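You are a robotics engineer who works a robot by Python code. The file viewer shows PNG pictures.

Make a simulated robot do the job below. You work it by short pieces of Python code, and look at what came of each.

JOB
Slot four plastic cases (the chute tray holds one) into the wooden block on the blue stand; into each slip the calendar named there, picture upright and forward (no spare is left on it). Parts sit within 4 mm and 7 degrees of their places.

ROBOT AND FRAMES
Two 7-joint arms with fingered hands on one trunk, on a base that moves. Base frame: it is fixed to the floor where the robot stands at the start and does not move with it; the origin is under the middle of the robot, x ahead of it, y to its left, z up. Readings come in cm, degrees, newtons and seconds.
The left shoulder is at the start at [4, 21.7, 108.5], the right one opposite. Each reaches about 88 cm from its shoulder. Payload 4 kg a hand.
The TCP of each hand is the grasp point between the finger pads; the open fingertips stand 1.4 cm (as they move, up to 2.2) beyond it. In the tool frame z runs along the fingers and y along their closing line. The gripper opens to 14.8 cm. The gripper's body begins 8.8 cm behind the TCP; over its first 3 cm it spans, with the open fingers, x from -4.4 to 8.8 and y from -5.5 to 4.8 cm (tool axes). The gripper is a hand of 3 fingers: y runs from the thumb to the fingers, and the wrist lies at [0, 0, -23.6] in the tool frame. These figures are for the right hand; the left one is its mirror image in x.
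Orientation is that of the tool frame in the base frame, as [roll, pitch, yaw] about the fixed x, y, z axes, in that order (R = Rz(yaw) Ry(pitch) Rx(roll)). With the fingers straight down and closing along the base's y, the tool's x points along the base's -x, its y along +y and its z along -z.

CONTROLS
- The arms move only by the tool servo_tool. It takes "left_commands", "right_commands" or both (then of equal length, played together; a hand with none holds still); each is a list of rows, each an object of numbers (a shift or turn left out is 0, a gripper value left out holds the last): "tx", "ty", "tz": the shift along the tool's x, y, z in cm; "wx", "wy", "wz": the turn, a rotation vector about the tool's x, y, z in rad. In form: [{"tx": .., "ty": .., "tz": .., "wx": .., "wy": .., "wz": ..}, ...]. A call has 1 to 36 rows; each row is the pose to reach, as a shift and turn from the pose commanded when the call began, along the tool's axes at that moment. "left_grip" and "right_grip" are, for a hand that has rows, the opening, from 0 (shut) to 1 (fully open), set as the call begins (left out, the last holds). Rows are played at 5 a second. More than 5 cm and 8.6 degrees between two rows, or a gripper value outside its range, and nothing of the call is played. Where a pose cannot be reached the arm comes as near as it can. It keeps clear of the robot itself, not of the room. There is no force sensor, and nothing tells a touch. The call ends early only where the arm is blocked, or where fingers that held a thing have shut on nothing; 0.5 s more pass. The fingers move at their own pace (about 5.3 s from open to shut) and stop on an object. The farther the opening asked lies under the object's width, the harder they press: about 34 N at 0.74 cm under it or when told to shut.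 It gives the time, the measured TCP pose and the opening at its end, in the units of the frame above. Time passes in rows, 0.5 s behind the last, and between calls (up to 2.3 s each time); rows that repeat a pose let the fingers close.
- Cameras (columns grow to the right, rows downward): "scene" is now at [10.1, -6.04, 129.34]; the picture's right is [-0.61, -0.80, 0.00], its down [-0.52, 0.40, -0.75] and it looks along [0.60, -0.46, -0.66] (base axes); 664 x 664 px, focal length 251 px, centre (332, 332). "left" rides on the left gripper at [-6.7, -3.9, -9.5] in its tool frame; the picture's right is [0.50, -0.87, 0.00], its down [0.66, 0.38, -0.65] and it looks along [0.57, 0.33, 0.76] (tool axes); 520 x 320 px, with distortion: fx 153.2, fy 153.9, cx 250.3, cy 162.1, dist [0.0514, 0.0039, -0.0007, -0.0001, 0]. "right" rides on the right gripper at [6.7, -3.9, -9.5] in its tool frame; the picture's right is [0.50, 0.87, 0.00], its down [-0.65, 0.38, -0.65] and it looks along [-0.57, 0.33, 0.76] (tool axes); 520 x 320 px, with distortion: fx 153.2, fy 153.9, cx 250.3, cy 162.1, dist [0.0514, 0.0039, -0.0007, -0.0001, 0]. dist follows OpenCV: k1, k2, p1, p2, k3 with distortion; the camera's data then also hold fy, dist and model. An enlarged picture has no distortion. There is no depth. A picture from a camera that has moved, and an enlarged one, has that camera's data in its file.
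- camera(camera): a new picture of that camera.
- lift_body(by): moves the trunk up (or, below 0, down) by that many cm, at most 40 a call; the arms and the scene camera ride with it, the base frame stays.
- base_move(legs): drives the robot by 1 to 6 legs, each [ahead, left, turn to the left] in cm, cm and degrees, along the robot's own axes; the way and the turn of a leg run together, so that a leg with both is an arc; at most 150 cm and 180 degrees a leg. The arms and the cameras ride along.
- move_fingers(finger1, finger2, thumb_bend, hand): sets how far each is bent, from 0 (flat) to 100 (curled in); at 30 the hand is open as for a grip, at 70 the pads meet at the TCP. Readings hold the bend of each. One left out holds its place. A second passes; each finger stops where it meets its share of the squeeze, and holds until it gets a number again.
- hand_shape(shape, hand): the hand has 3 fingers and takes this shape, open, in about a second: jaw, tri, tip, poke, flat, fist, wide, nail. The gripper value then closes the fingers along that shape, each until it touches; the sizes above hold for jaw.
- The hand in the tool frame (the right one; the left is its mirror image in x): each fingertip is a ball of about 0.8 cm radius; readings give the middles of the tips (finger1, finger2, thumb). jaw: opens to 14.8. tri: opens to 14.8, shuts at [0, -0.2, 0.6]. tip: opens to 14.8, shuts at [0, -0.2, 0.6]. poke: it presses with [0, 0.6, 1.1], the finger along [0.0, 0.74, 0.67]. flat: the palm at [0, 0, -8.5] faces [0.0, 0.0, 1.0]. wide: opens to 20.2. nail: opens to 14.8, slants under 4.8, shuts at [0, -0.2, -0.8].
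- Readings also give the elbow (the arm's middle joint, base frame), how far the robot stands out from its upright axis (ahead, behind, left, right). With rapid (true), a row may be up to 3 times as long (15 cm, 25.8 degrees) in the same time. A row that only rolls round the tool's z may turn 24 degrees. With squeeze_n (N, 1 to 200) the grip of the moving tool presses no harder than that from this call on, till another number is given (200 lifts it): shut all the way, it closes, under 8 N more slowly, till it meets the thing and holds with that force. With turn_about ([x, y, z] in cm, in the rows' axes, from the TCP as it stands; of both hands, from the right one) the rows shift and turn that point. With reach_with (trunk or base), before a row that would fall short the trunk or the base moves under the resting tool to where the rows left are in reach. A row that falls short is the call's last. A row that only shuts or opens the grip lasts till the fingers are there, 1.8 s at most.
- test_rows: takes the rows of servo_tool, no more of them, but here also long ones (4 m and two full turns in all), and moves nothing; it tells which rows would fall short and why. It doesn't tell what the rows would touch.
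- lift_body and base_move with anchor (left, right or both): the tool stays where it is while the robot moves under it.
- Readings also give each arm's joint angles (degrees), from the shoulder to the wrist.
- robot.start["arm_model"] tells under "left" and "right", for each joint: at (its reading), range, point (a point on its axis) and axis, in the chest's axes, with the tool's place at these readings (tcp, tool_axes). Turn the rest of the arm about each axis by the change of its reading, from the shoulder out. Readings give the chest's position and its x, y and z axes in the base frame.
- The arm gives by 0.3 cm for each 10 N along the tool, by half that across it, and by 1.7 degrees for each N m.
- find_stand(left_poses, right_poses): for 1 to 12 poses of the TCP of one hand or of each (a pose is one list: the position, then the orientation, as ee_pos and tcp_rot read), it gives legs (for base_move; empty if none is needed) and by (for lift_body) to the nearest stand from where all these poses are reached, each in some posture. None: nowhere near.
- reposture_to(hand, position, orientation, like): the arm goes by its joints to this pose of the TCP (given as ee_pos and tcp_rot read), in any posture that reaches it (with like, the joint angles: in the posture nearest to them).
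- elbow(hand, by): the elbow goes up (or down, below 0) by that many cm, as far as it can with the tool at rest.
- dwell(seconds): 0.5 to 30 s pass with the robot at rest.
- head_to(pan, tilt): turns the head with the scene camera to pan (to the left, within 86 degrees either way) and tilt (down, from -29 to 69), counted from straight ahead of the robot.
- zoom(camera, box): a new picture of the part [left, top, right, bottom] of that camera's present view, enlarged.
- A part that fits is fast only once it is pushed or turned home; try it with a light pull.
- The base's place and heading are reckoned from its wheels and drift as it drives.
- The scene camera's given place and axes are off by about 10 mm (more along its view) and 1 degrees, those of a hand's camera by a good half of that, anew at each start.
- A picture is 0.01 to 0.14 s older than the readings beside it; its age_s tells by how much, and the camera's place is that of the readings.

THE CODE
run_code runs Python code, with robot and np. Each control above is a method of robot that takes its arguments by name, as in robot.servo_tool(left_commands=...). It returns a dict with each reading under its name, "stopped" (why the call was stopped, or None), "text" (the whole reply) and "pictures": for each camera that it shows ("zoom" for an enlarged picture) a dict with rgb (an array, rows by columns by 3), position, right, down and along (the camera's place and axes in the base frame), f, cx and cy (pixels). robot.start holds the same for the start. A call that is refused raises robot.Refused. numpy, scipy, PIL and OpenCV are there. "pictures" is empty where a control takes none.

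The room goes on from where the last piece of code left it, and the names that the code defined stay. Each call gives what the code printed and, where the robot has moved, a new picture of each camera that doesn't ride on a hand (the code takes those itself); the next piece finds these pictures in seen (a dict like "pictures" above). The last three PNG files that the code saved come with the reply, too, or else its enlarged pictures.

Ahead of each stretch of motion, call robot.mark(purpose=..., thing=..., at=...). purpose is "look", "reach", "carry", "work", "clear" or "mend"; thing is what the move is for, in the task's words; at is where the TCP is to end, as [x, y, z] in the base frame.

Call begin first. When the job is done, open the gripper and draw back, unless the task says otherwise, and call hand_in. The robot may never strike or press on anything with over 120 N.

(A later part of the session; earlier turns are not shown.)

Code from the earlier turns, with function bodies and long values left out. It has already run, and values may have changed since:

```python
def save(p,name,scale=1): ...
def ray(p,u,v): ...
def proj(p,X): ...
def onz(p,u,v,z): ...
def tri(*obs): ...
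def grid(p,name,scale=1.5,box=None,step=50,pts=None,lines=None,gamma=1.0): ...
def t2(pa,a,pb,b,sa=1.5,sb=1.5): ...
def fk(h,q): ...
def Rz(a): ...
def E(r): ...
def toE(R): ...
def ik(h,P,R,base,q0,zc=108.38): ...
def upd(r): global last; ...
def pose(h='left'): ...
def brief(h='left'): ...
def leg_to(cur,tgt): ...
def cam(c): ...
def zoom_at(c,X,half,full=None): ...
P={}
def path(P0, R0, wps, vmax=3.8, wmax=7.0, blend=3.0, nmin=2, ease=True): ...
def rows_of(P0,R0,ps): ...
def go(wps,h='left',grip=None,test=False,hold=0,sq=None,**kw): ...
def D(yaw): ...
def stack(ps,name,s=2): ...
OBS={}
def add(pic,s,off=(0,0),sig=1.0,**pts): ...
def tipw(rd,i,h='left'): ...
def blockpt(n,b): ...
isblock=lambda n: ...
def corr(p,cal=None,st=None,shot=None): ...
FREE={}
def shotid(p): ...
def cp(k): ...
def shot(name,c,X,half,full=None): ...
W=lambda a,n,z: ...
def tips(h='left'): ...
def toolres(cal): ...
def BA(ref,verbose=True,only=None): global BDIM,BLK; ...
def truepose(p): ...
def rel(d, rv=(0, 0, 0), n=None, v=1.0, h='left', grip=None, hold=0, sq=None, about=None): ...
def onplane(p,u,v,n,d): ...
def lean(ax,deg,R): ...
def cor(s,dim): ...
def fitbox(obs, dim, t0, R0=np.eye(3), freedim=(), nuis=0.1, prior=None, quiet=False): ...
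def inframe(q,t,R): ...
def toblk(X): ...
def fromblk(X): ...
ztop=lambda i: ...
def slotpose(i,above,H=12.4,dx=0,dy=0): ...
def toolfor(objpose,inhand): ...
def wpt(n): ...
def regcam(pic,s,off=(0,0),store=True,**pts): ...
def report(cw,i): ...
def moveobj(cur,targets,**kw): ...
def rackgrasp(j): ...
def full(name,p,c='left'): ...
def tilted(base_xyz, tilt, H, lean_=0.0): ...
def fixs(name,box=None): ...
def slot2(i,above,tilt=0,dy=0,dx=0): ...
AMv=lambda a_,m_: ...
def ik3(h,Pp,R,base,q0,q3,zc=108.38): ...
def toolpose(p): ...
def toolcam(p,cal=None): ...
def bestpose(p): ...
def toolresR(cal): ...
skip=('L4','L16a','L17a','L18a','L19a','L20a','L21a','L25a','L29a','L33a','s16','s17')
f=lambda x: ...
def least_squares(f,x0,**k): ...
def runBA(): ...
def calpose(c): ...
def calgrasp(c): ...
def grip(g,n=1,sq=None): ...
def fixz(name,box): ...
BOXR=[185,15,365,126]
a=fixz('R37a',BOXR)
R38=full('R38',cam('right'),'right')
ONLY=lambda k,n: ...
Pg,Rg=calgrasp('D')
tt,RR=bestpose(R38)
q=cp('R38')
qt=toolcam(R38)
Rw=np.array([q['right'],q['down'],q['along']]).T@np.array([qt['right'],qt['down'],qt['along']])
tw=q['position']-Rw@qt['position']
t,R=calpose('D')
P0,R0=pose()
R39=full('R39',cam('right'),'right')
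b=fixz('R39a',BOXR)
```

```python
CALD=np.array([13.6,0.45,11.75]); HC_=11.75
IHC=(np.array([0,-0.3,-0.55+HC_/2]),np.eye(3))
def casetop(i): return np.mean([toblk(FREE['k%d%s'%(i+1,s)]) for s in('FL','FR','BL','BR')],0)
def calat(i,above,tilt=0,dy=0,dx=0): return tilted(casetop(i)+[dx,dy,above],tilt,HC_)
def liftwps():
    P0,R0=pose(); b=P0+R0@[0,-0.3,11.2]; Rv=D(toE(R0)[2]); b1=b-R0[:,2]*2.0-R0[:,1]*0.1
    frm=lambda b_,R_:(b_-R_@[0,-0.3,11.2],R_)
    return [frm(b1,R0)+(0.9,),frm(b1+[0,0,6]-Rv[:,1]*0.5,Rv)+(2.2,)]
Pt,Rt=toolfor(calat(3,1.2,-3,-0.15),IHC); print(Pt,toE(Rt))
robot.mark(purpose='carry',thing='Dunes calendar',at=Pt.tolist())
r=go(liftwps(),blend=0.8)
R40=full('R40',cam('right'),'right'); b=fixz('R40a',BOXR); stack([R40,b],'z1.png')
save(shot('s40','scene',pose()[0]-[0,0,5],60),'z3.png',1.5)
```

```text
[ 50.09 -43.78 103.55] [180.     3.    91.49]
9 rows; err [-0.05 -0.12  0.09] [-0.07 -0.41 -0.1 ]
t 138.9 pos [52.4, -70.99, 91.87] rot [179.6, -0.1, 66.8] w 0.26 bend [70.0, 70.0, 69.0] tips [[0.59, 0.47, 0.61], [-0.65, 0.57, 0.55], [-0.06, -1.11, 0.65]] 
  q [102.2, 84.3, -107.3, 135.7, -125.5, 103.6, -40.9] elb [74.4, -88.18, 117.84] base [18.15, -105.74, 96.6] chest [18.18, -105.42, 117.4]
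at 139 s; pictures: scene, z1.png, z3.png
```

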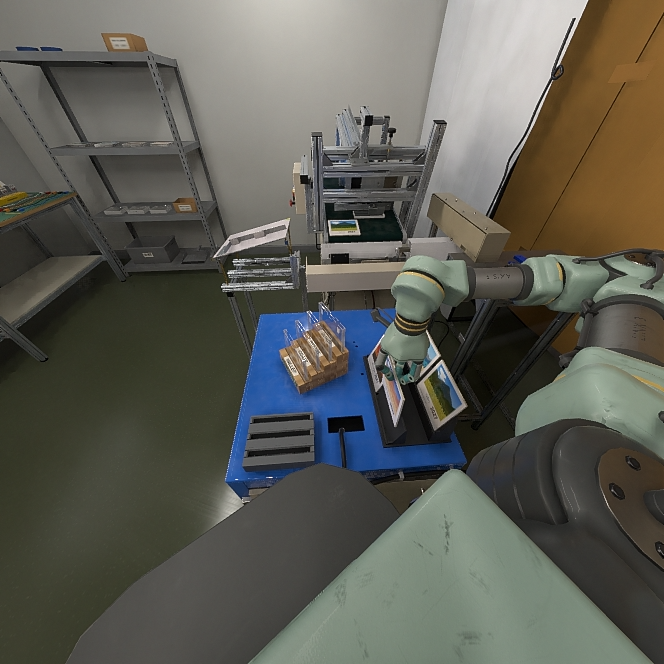

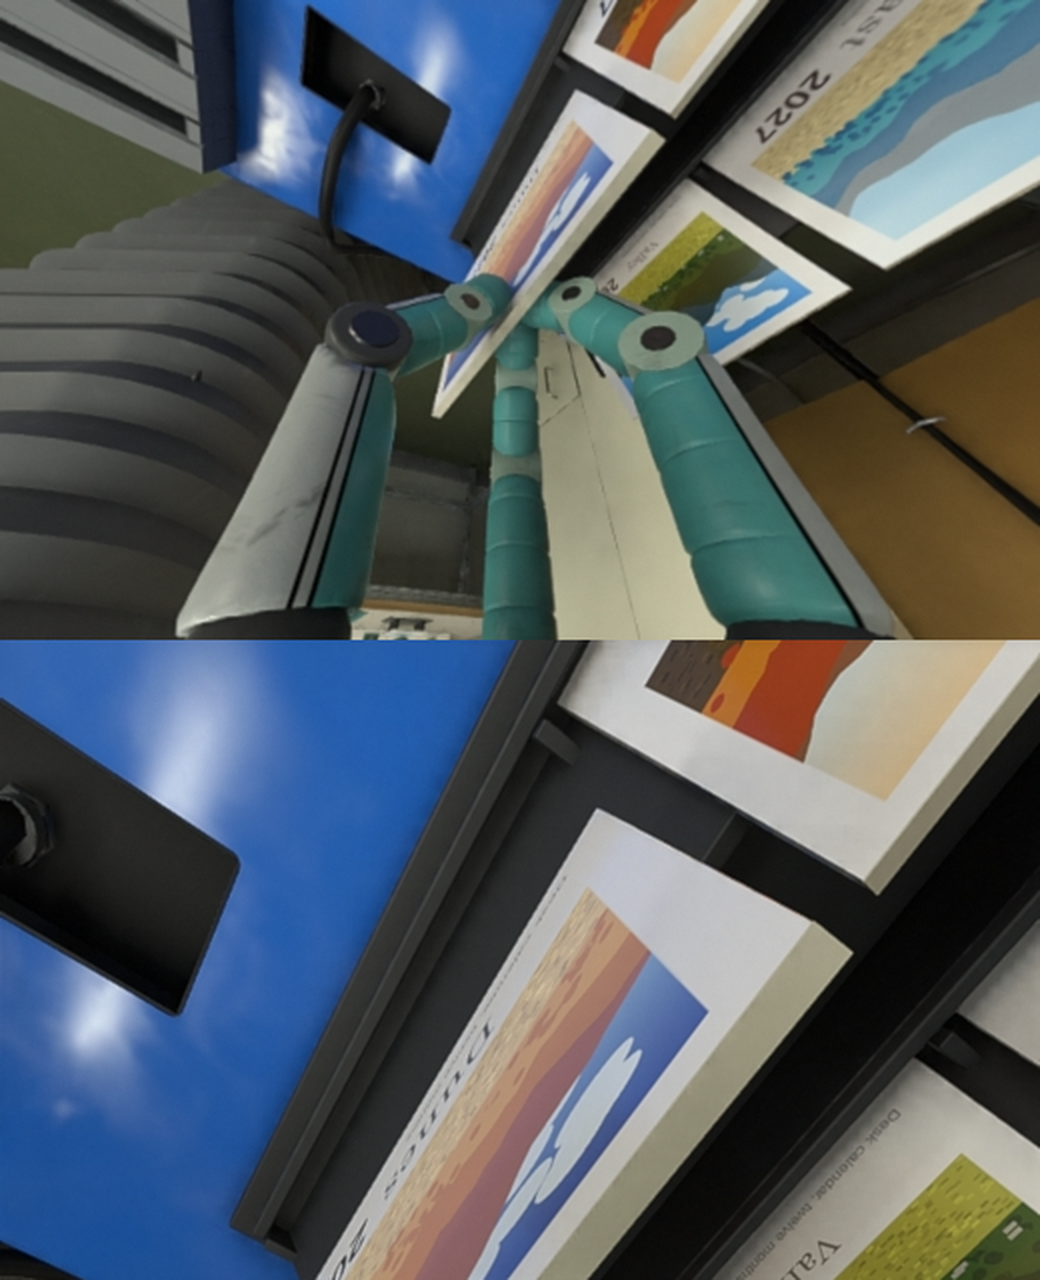

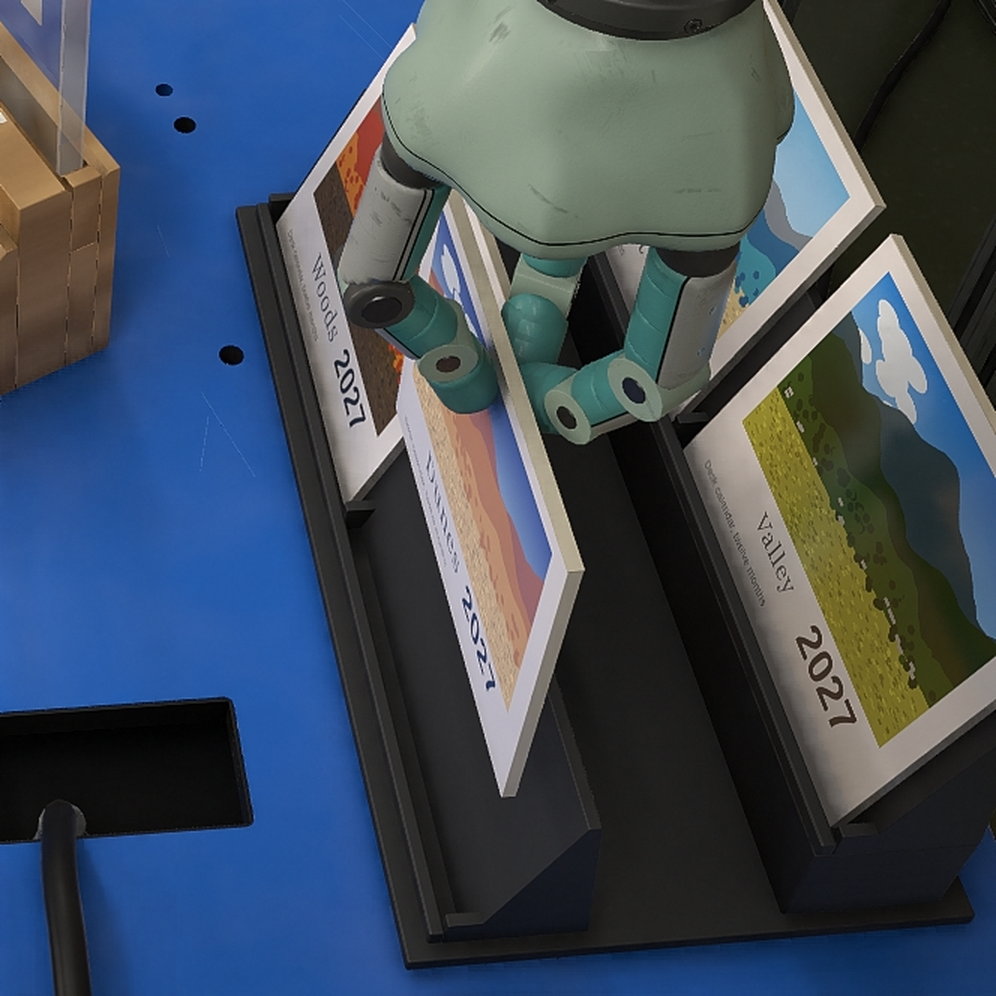

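```python
NAMED={'pTL':[5.86,-0.225,0.66-HC_/2],'pTR':[-5.86,-0.225,0.66-HC_/2],'pBL':[5.86,-0.225,8.68-HC_/2],'pBR':[-5.86,-0.225,8.68-HC_/2]}
def cor(s,dim): return np.array(NAMED[s]) if s in NAMED else np.array([{'-':-.5,'+':.5}[c] for c in s])*dim
tt,RR=bestpose(R40)
IH=fitbox([(toolcam(P['R40a']),2,(0,640),False,{'+--':(809,919),'++-':(853,953),'+-+':(598,808),'pTL':(708,1012),'pBL':(589,888),'0-+':(314,1279)}),
  (toolcam(R40),2,(0,0),False,{'---':(431,413),'-+-':(440,418)}),
  (inframe(cp('s40'),tt,RR),1.5,(0,0),True,{'---':(566,571),'-+-':(585,570),'--+':(501,797),'-++':(515,796),'+-+':(396,404),'pTR':(552,556),'pBR':(508,712)})],CALD,IHC[0])
Pt,Rt=toolfor(calat(3,1.2,-3,-0.15),IH); P0,R0=pose()
wps=[(np.r_[P0[:2]+[-1,0.5],Pt[2]+2.5],R0),(Pt+[0,0,2.5],Rt),(Pt,Rt,1.0)]
go(wps,blend=4,test=True); r=go(wps,blend=4)
R41=full('R41',cam('right'),'right'); b=fixz('R41a',BOXR); stack([R41,b],'z1.png')
SBOX=[275,262,385,372]; save(fixs('s41'),'z3.png',1.5)
```

```text
t [ 0.07 -0.21  5.22] rv [-1.79  0.    0.26] dim [13.6   0.45 11.75] sd [0.01 0.02 0.04 0.08 0.07 0.11] nuis [-0.04  0.12  0.06] rms 0.73 [((2, 'pTR'), -1.5)]
15 every row is in reach
right fingertips at the last pose, as now bent (base frame): [[50.6, -43.2, 102.8], [50.6, -44.4, 102.9], [49.0, -43.9, 102.8]]
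15 rows; err [-0.2   0.17 -0.06] [0.09 0.1  0.05]
t 142.4 pos [49.96, -43.69, 103.38] rot [-178.1, 2.9, 91.8] w 0.26 bend [70.0, 70.0, 69.0] tips [[0.59, 0.47, 0.61], [-0.65, 0.57, 0.55], [-0.06, -1.11, 0.65]] 
  q [108.4, 44.2, -107.4, 62.6, -111.9, 115.2, -106.3] elb [58.83, -69.63, 125.21] base [18.15, -105.74, 96.6] chest [18.06, -105.33, 117.34]
at 142 s; pictures: scene, z1.png, z3.png
```

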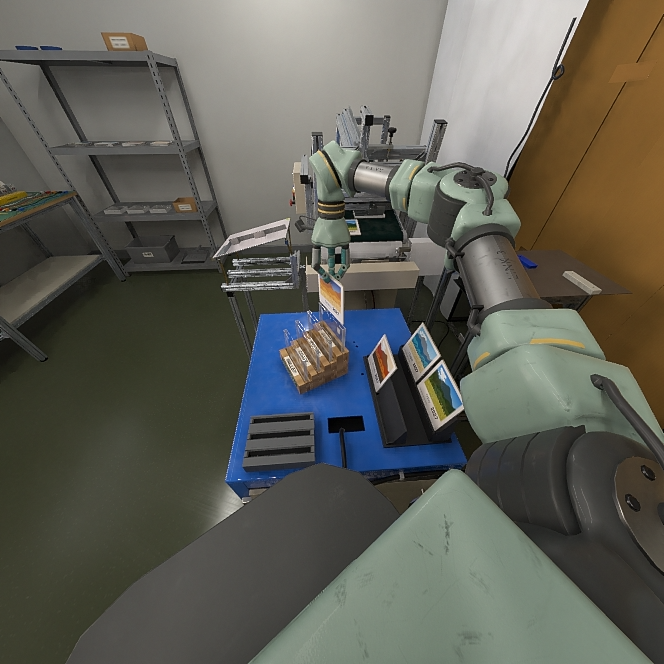

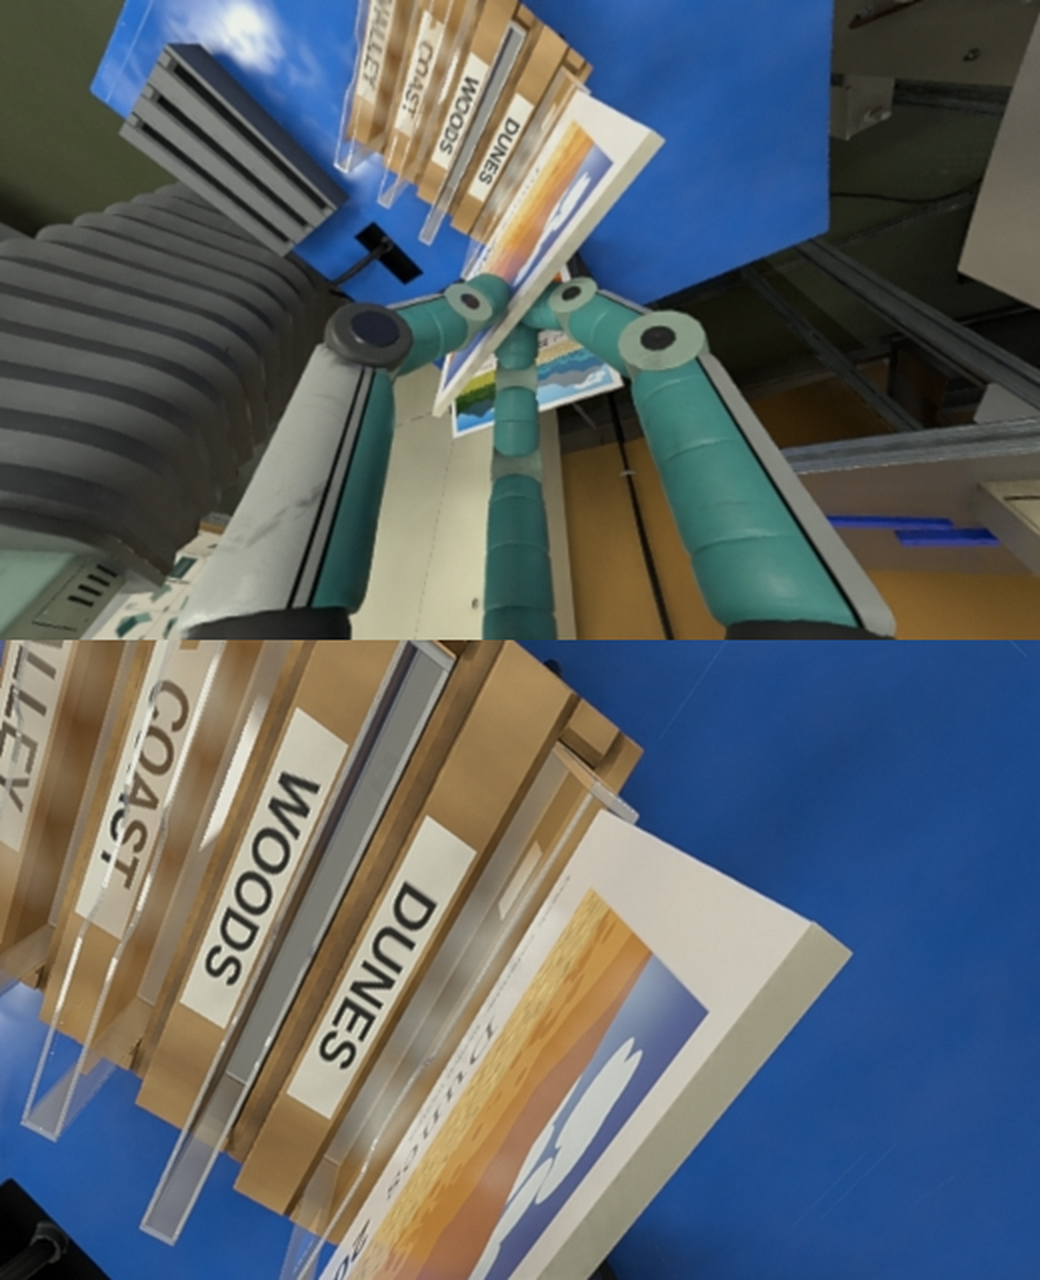

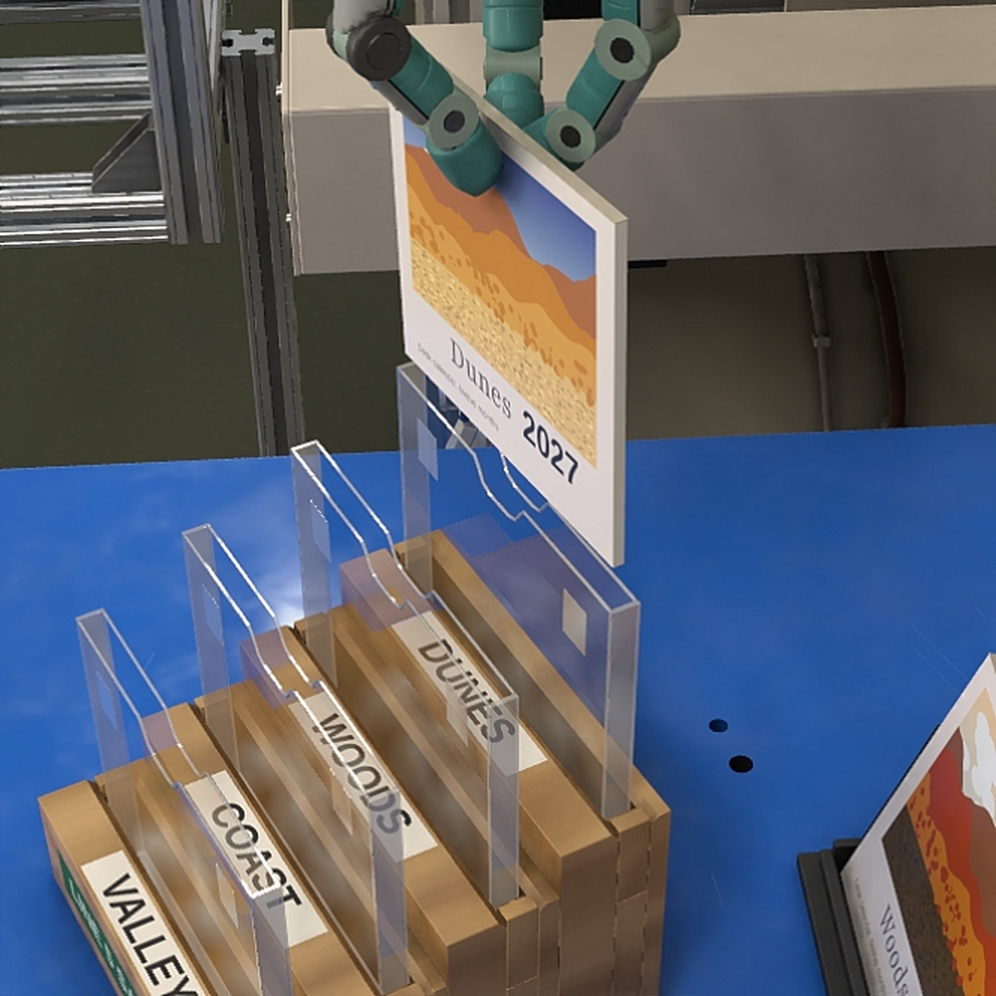

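```python
qa=regcam('R41a',2,(0,640),l4FL=(429,816),l4BL=(476,853),l4FR=(287,1094),l4BR=(329,1119),l3FL=(297,708),l3BL=(348,745),l3FR=(180,1002),t4FR=(234,1189),t3FR=(135,1103),t4BL=(644,749),k4FL=(597,781),k4BL=(639,816),k3FR=(139,1225),k3BR=(173,1246),k2FR=(20,1122),k2BR=(56,1143))
SK=dict(k1FL=(76,618),k1BL=(103,609),k2FL=(182,533),k2BL=(209,524),k3FL=(289,449),k3BL=(317,440),k4FL=(396,368),k1FR=(250,897),k1BR=(281,885),k2FR=(367,800),k2BR=(398,789),k3FR=(487,703),k3BR=(517,693),k4FR=(609,612),k4BR=(639,602),hole1=(718,726),hole2=(741,764),t1FL=(37,798),t4FR=(562,856),t4BR=(670,809))
qs=regcam('s41',1.5,**SK)
HO={'+--':(809,919),'++-':(853,953),'+-+':(599,809),'pTL':(708,1012),'pBL':(590,888),'0-+':(317,1279)}
cw=fitbox([(qa,2,(0,640),False,HO),(cp('R41'),2,(0,0),False,{'---':(431,413),'-+-':(440,418)}),
 (qs,1.5,(0,0),False,{'---':(615,223),'-+-':(629,220),'--+':(612,568),'-++':(625,563),'+-+':(406,351),'pTR':(595,229),'pBR':(596,470),'pBL':(413,289)})],CALD,*calat(3,1.2,-3))
def reportc(cw,i):
    for s in ('+0+','-0+','+0-','-0-'):
        e='L' if s[0]=='+' else 'R'; x0=(toblk(FREE['k%dF%s'%(i+1,e)])[0]+toblk(FREE['k%dB%s'%(i+1,e)])[0])/2
        print(s,toblk(cw[0]+cw[1]@(cor(s.replace('0','+'),cw[2])*[1,0,1]))-np.r_[x0,casetop(i)[1:]])
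reportc(cw,3)
```

```text
R41a shift [ 0.08  0.13  0.12 -0.04 -0.05  0.1 ] rms 0.58
s41 shift [ 0.04 -0.28 -0.07  0.05 -0.07 -0.02] rms 0.31
t [ 49.78 -43.81  98.02] rv [0.04 0.04 0.24] dim [13.6   0.45 11.75] sd [0.01 0.01 0.01 0.07 0.08 0.07] nuis [] rms 0.90 [((0, '+--'), 1.5), ((0, '++-'), -1.9), ((1, '-+-'), -1.6), ((2, '+-+'), 1.8)]
+0+ [-0.08  6.91  0.63]
-0+ [ 0.06 -6.67  1.34]
+0- [-0.07  7.51 12.37]
-0- [ 0.06 -6.07 13.07]
at 142 s; pictures: none, as the robot has not moved
```

```python
robot.mark(purpose='work',thing='Dunes calendar into its case',at=[50.1,-44.3,92.2])
r=moveobj(cw,[calat(3,0.65,-3,-0.15)+(0.25,),calat(3,-0.05,-3,-0.15)+(0.2,)],blend=0.1)
R42=full('R42',cam('right'),'right'); b=fixz('R42a',BOXR); save(b,'z1.png',2); save(fixs('s42'),'z3.png',1.5)
```

```text
6 rows; err [ 0.21 -0.14  0.25] [0.03 0.14 0.24]
t 143.9 pos [50.18, -44.09, 102.59] rot [-178.0, 2.9, 91.8] w 0.26 bend [70.0, 70.0, 69.0] tips [[0.59, 0.47, 0.61], [-0.65, 0.57, 0.55], [-0.06, -1.11, 0.65]] 
  q [107.5, 45.2, -106.9, 64.4, -111.9, 114.0, -104.7] elb [59.72, -69.97, 124.87] base [18.15, -105.74, 96.6] chest [18.07, -105.34, 117.34]
at 144 s; pictures: scene, z1.png, z3.png
```

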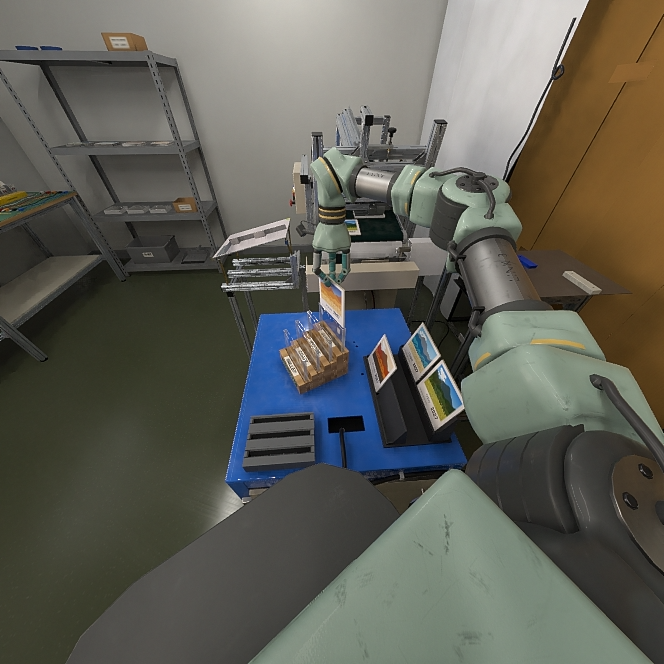

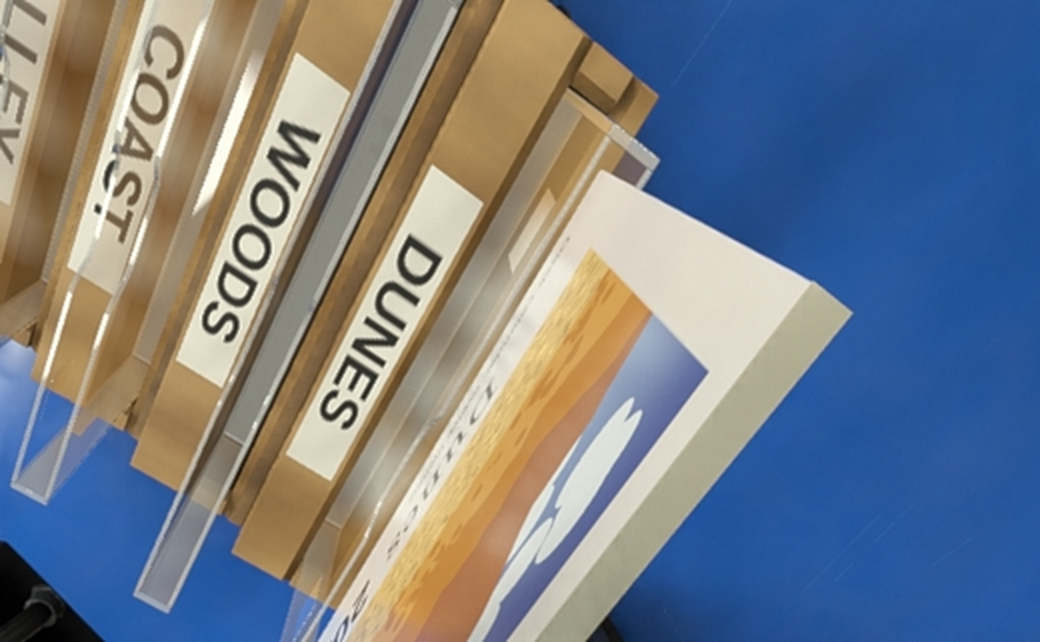

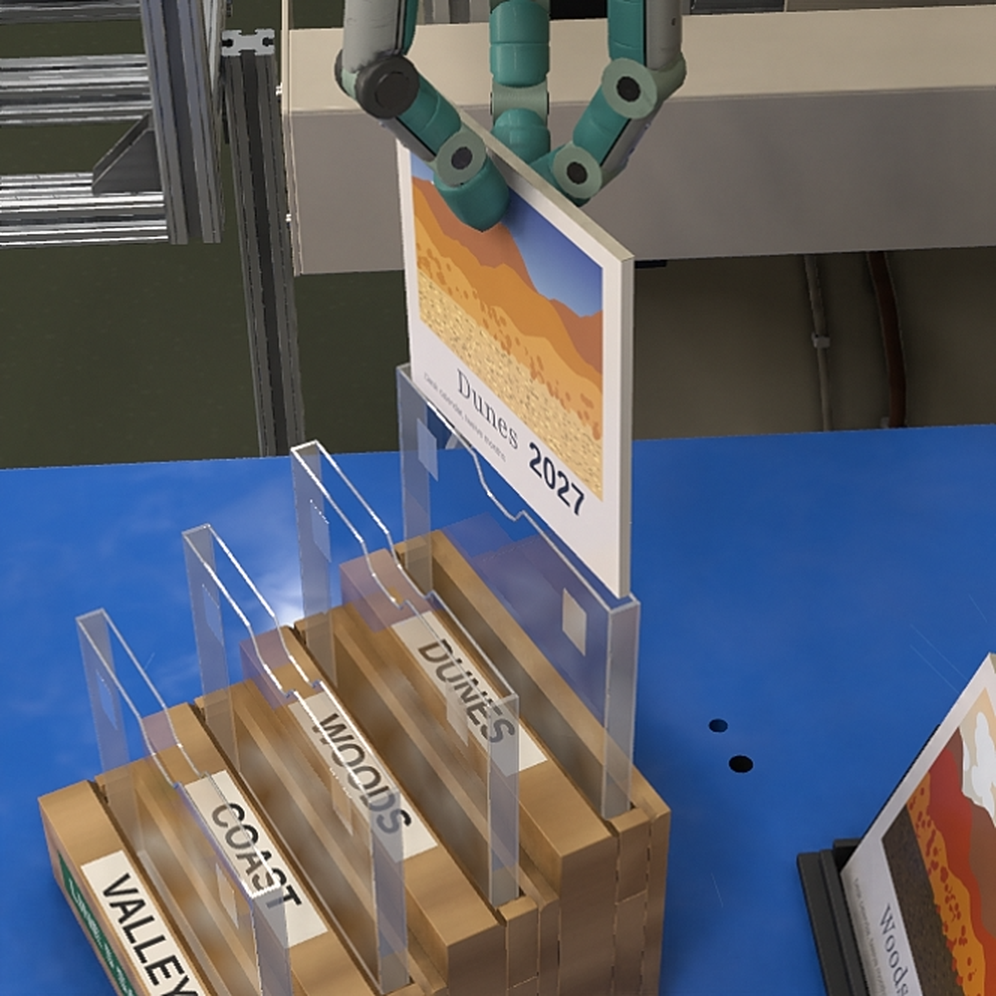

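```python
qa=regcam('R42a',2,(0,0),l4FL=(433,165),l4BL=(483,204),l4FR=(286,454),l4BR=(330,481),l3FL=(297,53),l3BL=(350,92),l3FR=(176,358),t4FR=(232,552),t3FR=(130,464),t4BL=(659,95),k4FL=(615,123),k4BL=(660,160),k3FR=(133,594),k3BR=(168,614),k2FR=(10,485),k2BR=(47,506))
qs=regcam('s42',1.5,store=False,**SK)
HO={'+--':(810,279),'++-':(853,313),'+-+':(602,170),'pTL':(708,372),'pBL':(592,249),'0-+':(319,639)}
cw=fitbox([(qa,2,(0,0),False,HO),(cp('R42'),2,(0,0),False,{'---':(431,413),'-+-':(440,418)}),
 (qs,1.5,(0,0),False,{'---':(622,261),'-+-':(636,258),'--+':(618,599),'-++':(631,594),'pTR':(602,267),'pBR':(602,504),'pBL':(419,320)})],CALD,*calat(3,0,-3))
reportc(cw,3)
```

```text
R42a shift [-0.1   0.15  0.2  -0.1  -0.03  0.05] rms 0.55
s42 shift [ 0.03 -0.27 -0.07  0.05 -0.07 -0.01] rms 0.31
t [ 49.83 -44.17  96.99] rv [ 0.01 -0.05  0.22] dim [13.6   0.45 11.75] sd [0.01 0.01 0.01 0.07 0.08 0.07] nuis [] rms 0.91 [((0, '++-'), -1.6), ((1, '---'), 1.5), ((1, '-+-'), -1.7), ((2, 'pBR'), -1.7)]
+0+ [-0.02  6.54 -0.39]
-0+ [ 0.11 -7.04  0.31]
+0- [-0.04  7.16 11.34]
-0- [ 0.09 -6.43 12.05]
at 144 s; pictures: none, as the robot has not moved
```

```python
r=moveobj(cw,[calat(3,-0.1,-3,0.08)+(0.15,),calat(3,-0.9,-2.6,0.08)+(0.25,),calat(3,-2.4,0,0)+(0.5,),calat(3,-5,0,0)+(0.8,)],blend=0.1)
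R43=full('R43',cam('right'),'right'); b=fixz('R43a',BOXR); save(b,'z1.png',2); save(fixs('s43'),'z3.png',1.5)
```

```text
13 rows; err [ 0.04  0.12 -0.3 ] [-0.19 -0.05 -0.29]
t 146.9 pos [50.2, -44.32, 97.33] rot [-178.0, 0.1, 91.3] w 0.26 bend [70.0, 70.0, 69.0] tips [[0.59, 0.47, 0.61], [-0.65, 0.57, 0.55], [-0.06, -1.11, 0.65]] 
  q [101.5, 49.0, -103.7, 71.6, -112.6, 105.0, -96.0] elb [61.49, -70.46, 121.98] base [18.15, -105.74, 96.6] chest [18.08, -105.34, 117.34]
at 147 s; pictures: scene, z1.png, z3.png
```

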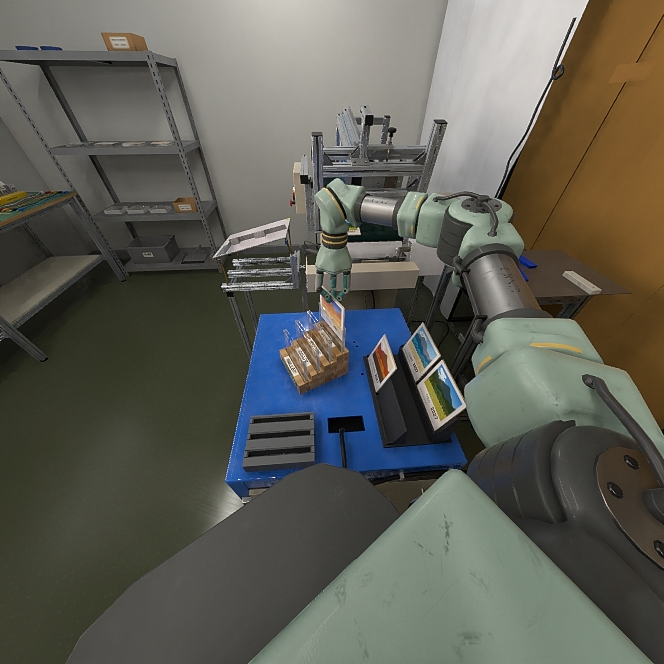

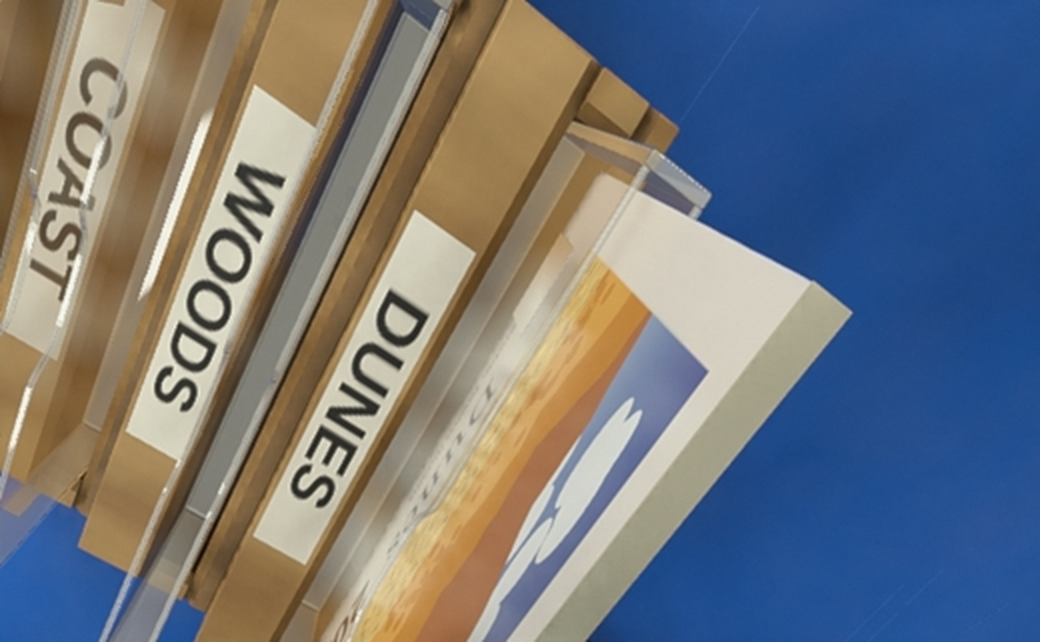

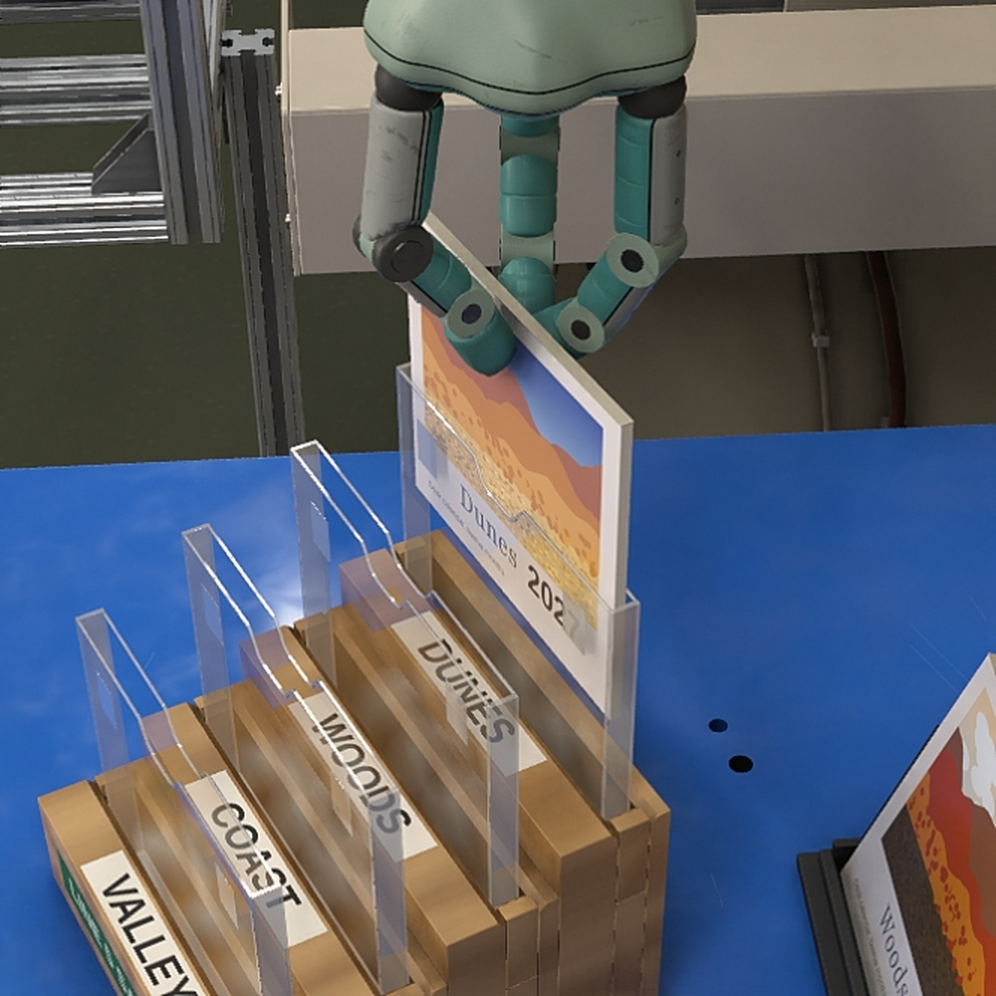

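```python
r=rel([0,0,-5.25],v=0.9)
save(fixs('s44'),'z2.png',1.5)
robot.mark(purpose='clear',thing='Dunes calendar',at=(pose()[0]+[0,0,4]).tolist())
grip(0.2)
b=fixz('R45a',BOXR); save(b,'z1.png',2); save(fixs('s45'),'z3.png',1.5)
```

```text
7 rows; err [-0.2   0.03  0.03] [0. 0. 0.]
t 148.8 pos [50.0, -44.29, 92.11] rot [-178.0, 0.1, 91.3] w 0.26 bend [70.0, 70.0, 69.0] tips [[0.59, 0.47, 0.61], [-0.65, 0.57, 0.55], [-0.06, -1.11, 0.65]] 
  q [95.1, 49.2, -102.4, 71.9, -112.5, 98.5, -92.8] elb [61.56, -70.5, 118.91] base [18.15, -105.74, 96.6] chest [18.07, -105.34, 117.34]
t 150.0 pos [50.01, -44.27, 92.13] rot [-178.0, 0.1, 91.3] w 3.08 bend [62.0, 62.0, 62.0] tips [[1.86, 1.26, 0.59], [-1.96, 1.16, 0.64], [-0.02, -2.25, 0.5]] 
  q [95.1, 49.2, -102.4, 71.8, -112.5, 98.5, -92.9] elb [61.56, -70.5, 118.91] base [18.15, -105.74, 96.6] chest [18.07, -105.34, 117.34]
at 150 s; pictures: scene, z2.png, z1.png, z3.png
```

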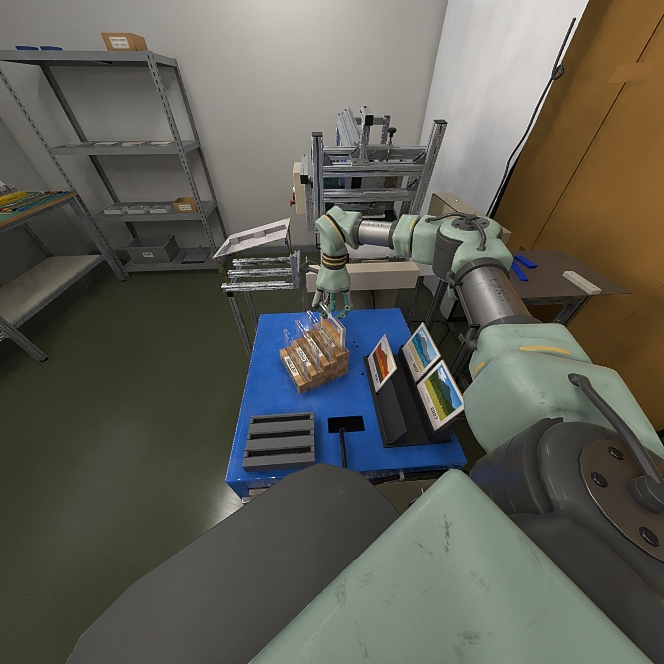

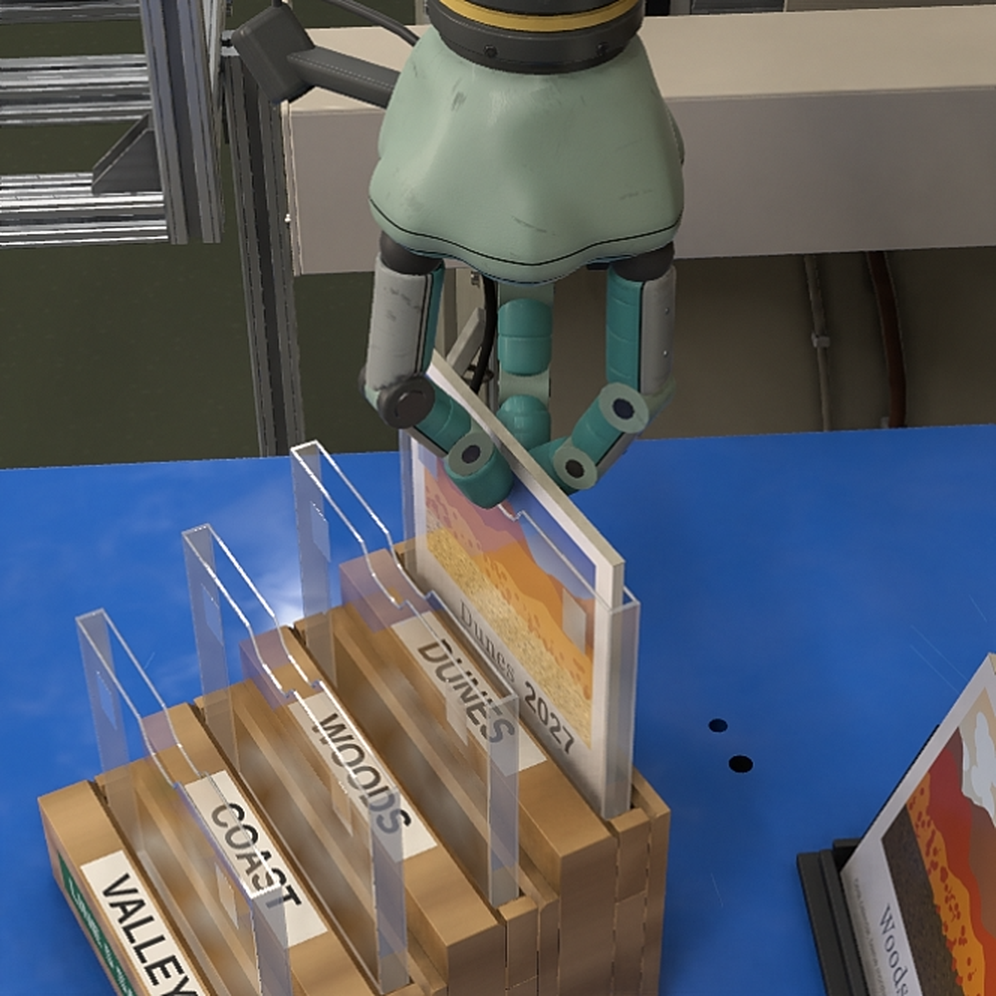

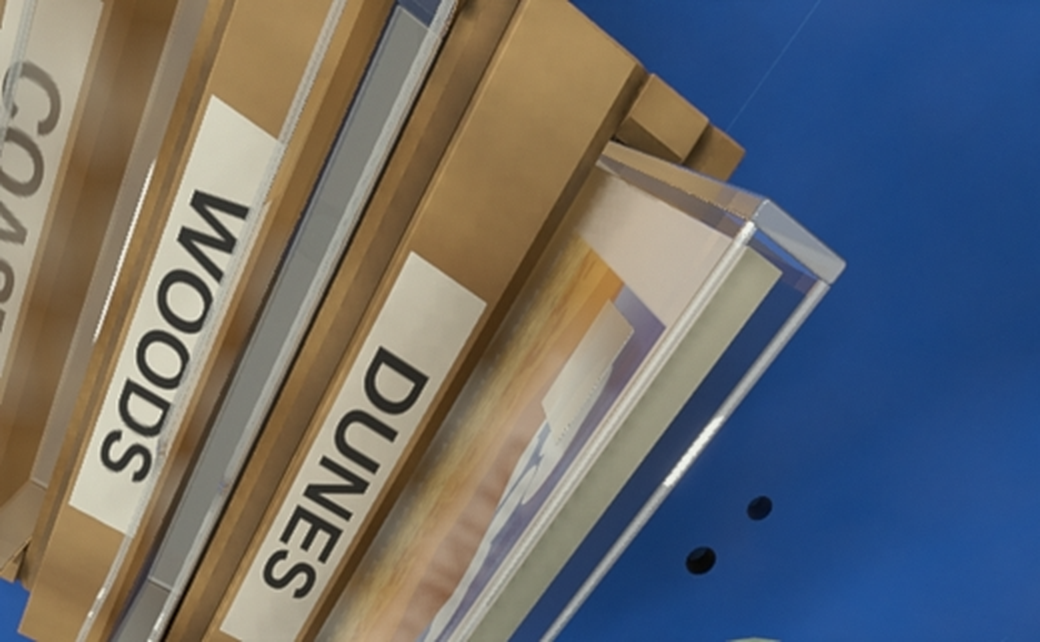

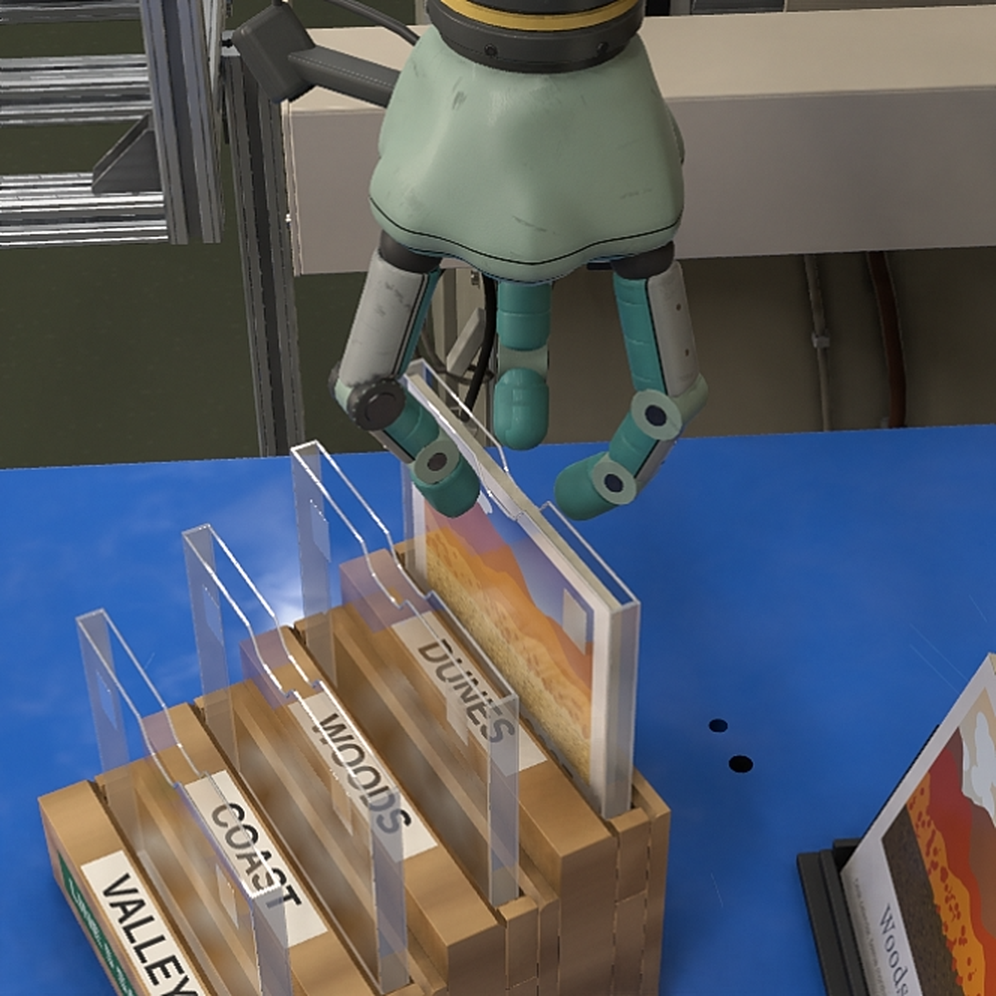

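```python
def reachcal(c,name,up):
    Pg,Rg=calgrasp(c); P0,R0=pose()
    robot.mark(purpose='reach',thing=name+' calendar',at=Pg.tolist())
    Pa=Pg-Rg[:,2]*max(7,(up-3-Pg[2])/0.94)
    go([(np.r_[P0[:2],up],R0,2.0),(Pa,Rg),(Pg-Rg[:,2]*2.7,Rg,1.5)],blend=2.0)
    p=full('Rh'+c,cam('right'),'right'); tt,RR=bestpose(p); d=RR.T@(Pg-tt); print('to grasp',d)
    b=fixz('Rh'+c+'a',BOXR); grid(cp(b),'z1.png',2,pts=[FREE[c+n] for n in('cTL','pTL','pBL')]); save(shot('sh'+c,'scene',Pg,55),'z3.png',1.5)
    return Pg,Rg,d
Pg,Rg,d=reachcal('W','Woods',96)
```

```text
15 rows; err [ 0.16 -0.07 -0.12] [ 0.06 -0.12  0.38]
t 153.5 pos [62.81, -59.13, 85.51] rot [-159.8, -0.1, 67.2] w 3.11 bend [62.0, 62.0, 61.0] tips [[1.86, 1.26, 0.59], [-1.98, 1.29, 0.61], [-0.02, -2.25, 0.5]] 
  q [82.8, 85.1, -99.8, 93.4, -93.8, 72.1, -78.7] elb [74.43, -88.78, 115.94] base [18.15, -105.74, 96.6] chest [18.21, -105.38, 117.26]
to grasp [-0.03 -0.18  2.66]
at 153 s; pictures: scene, z1.png, z3.png
```

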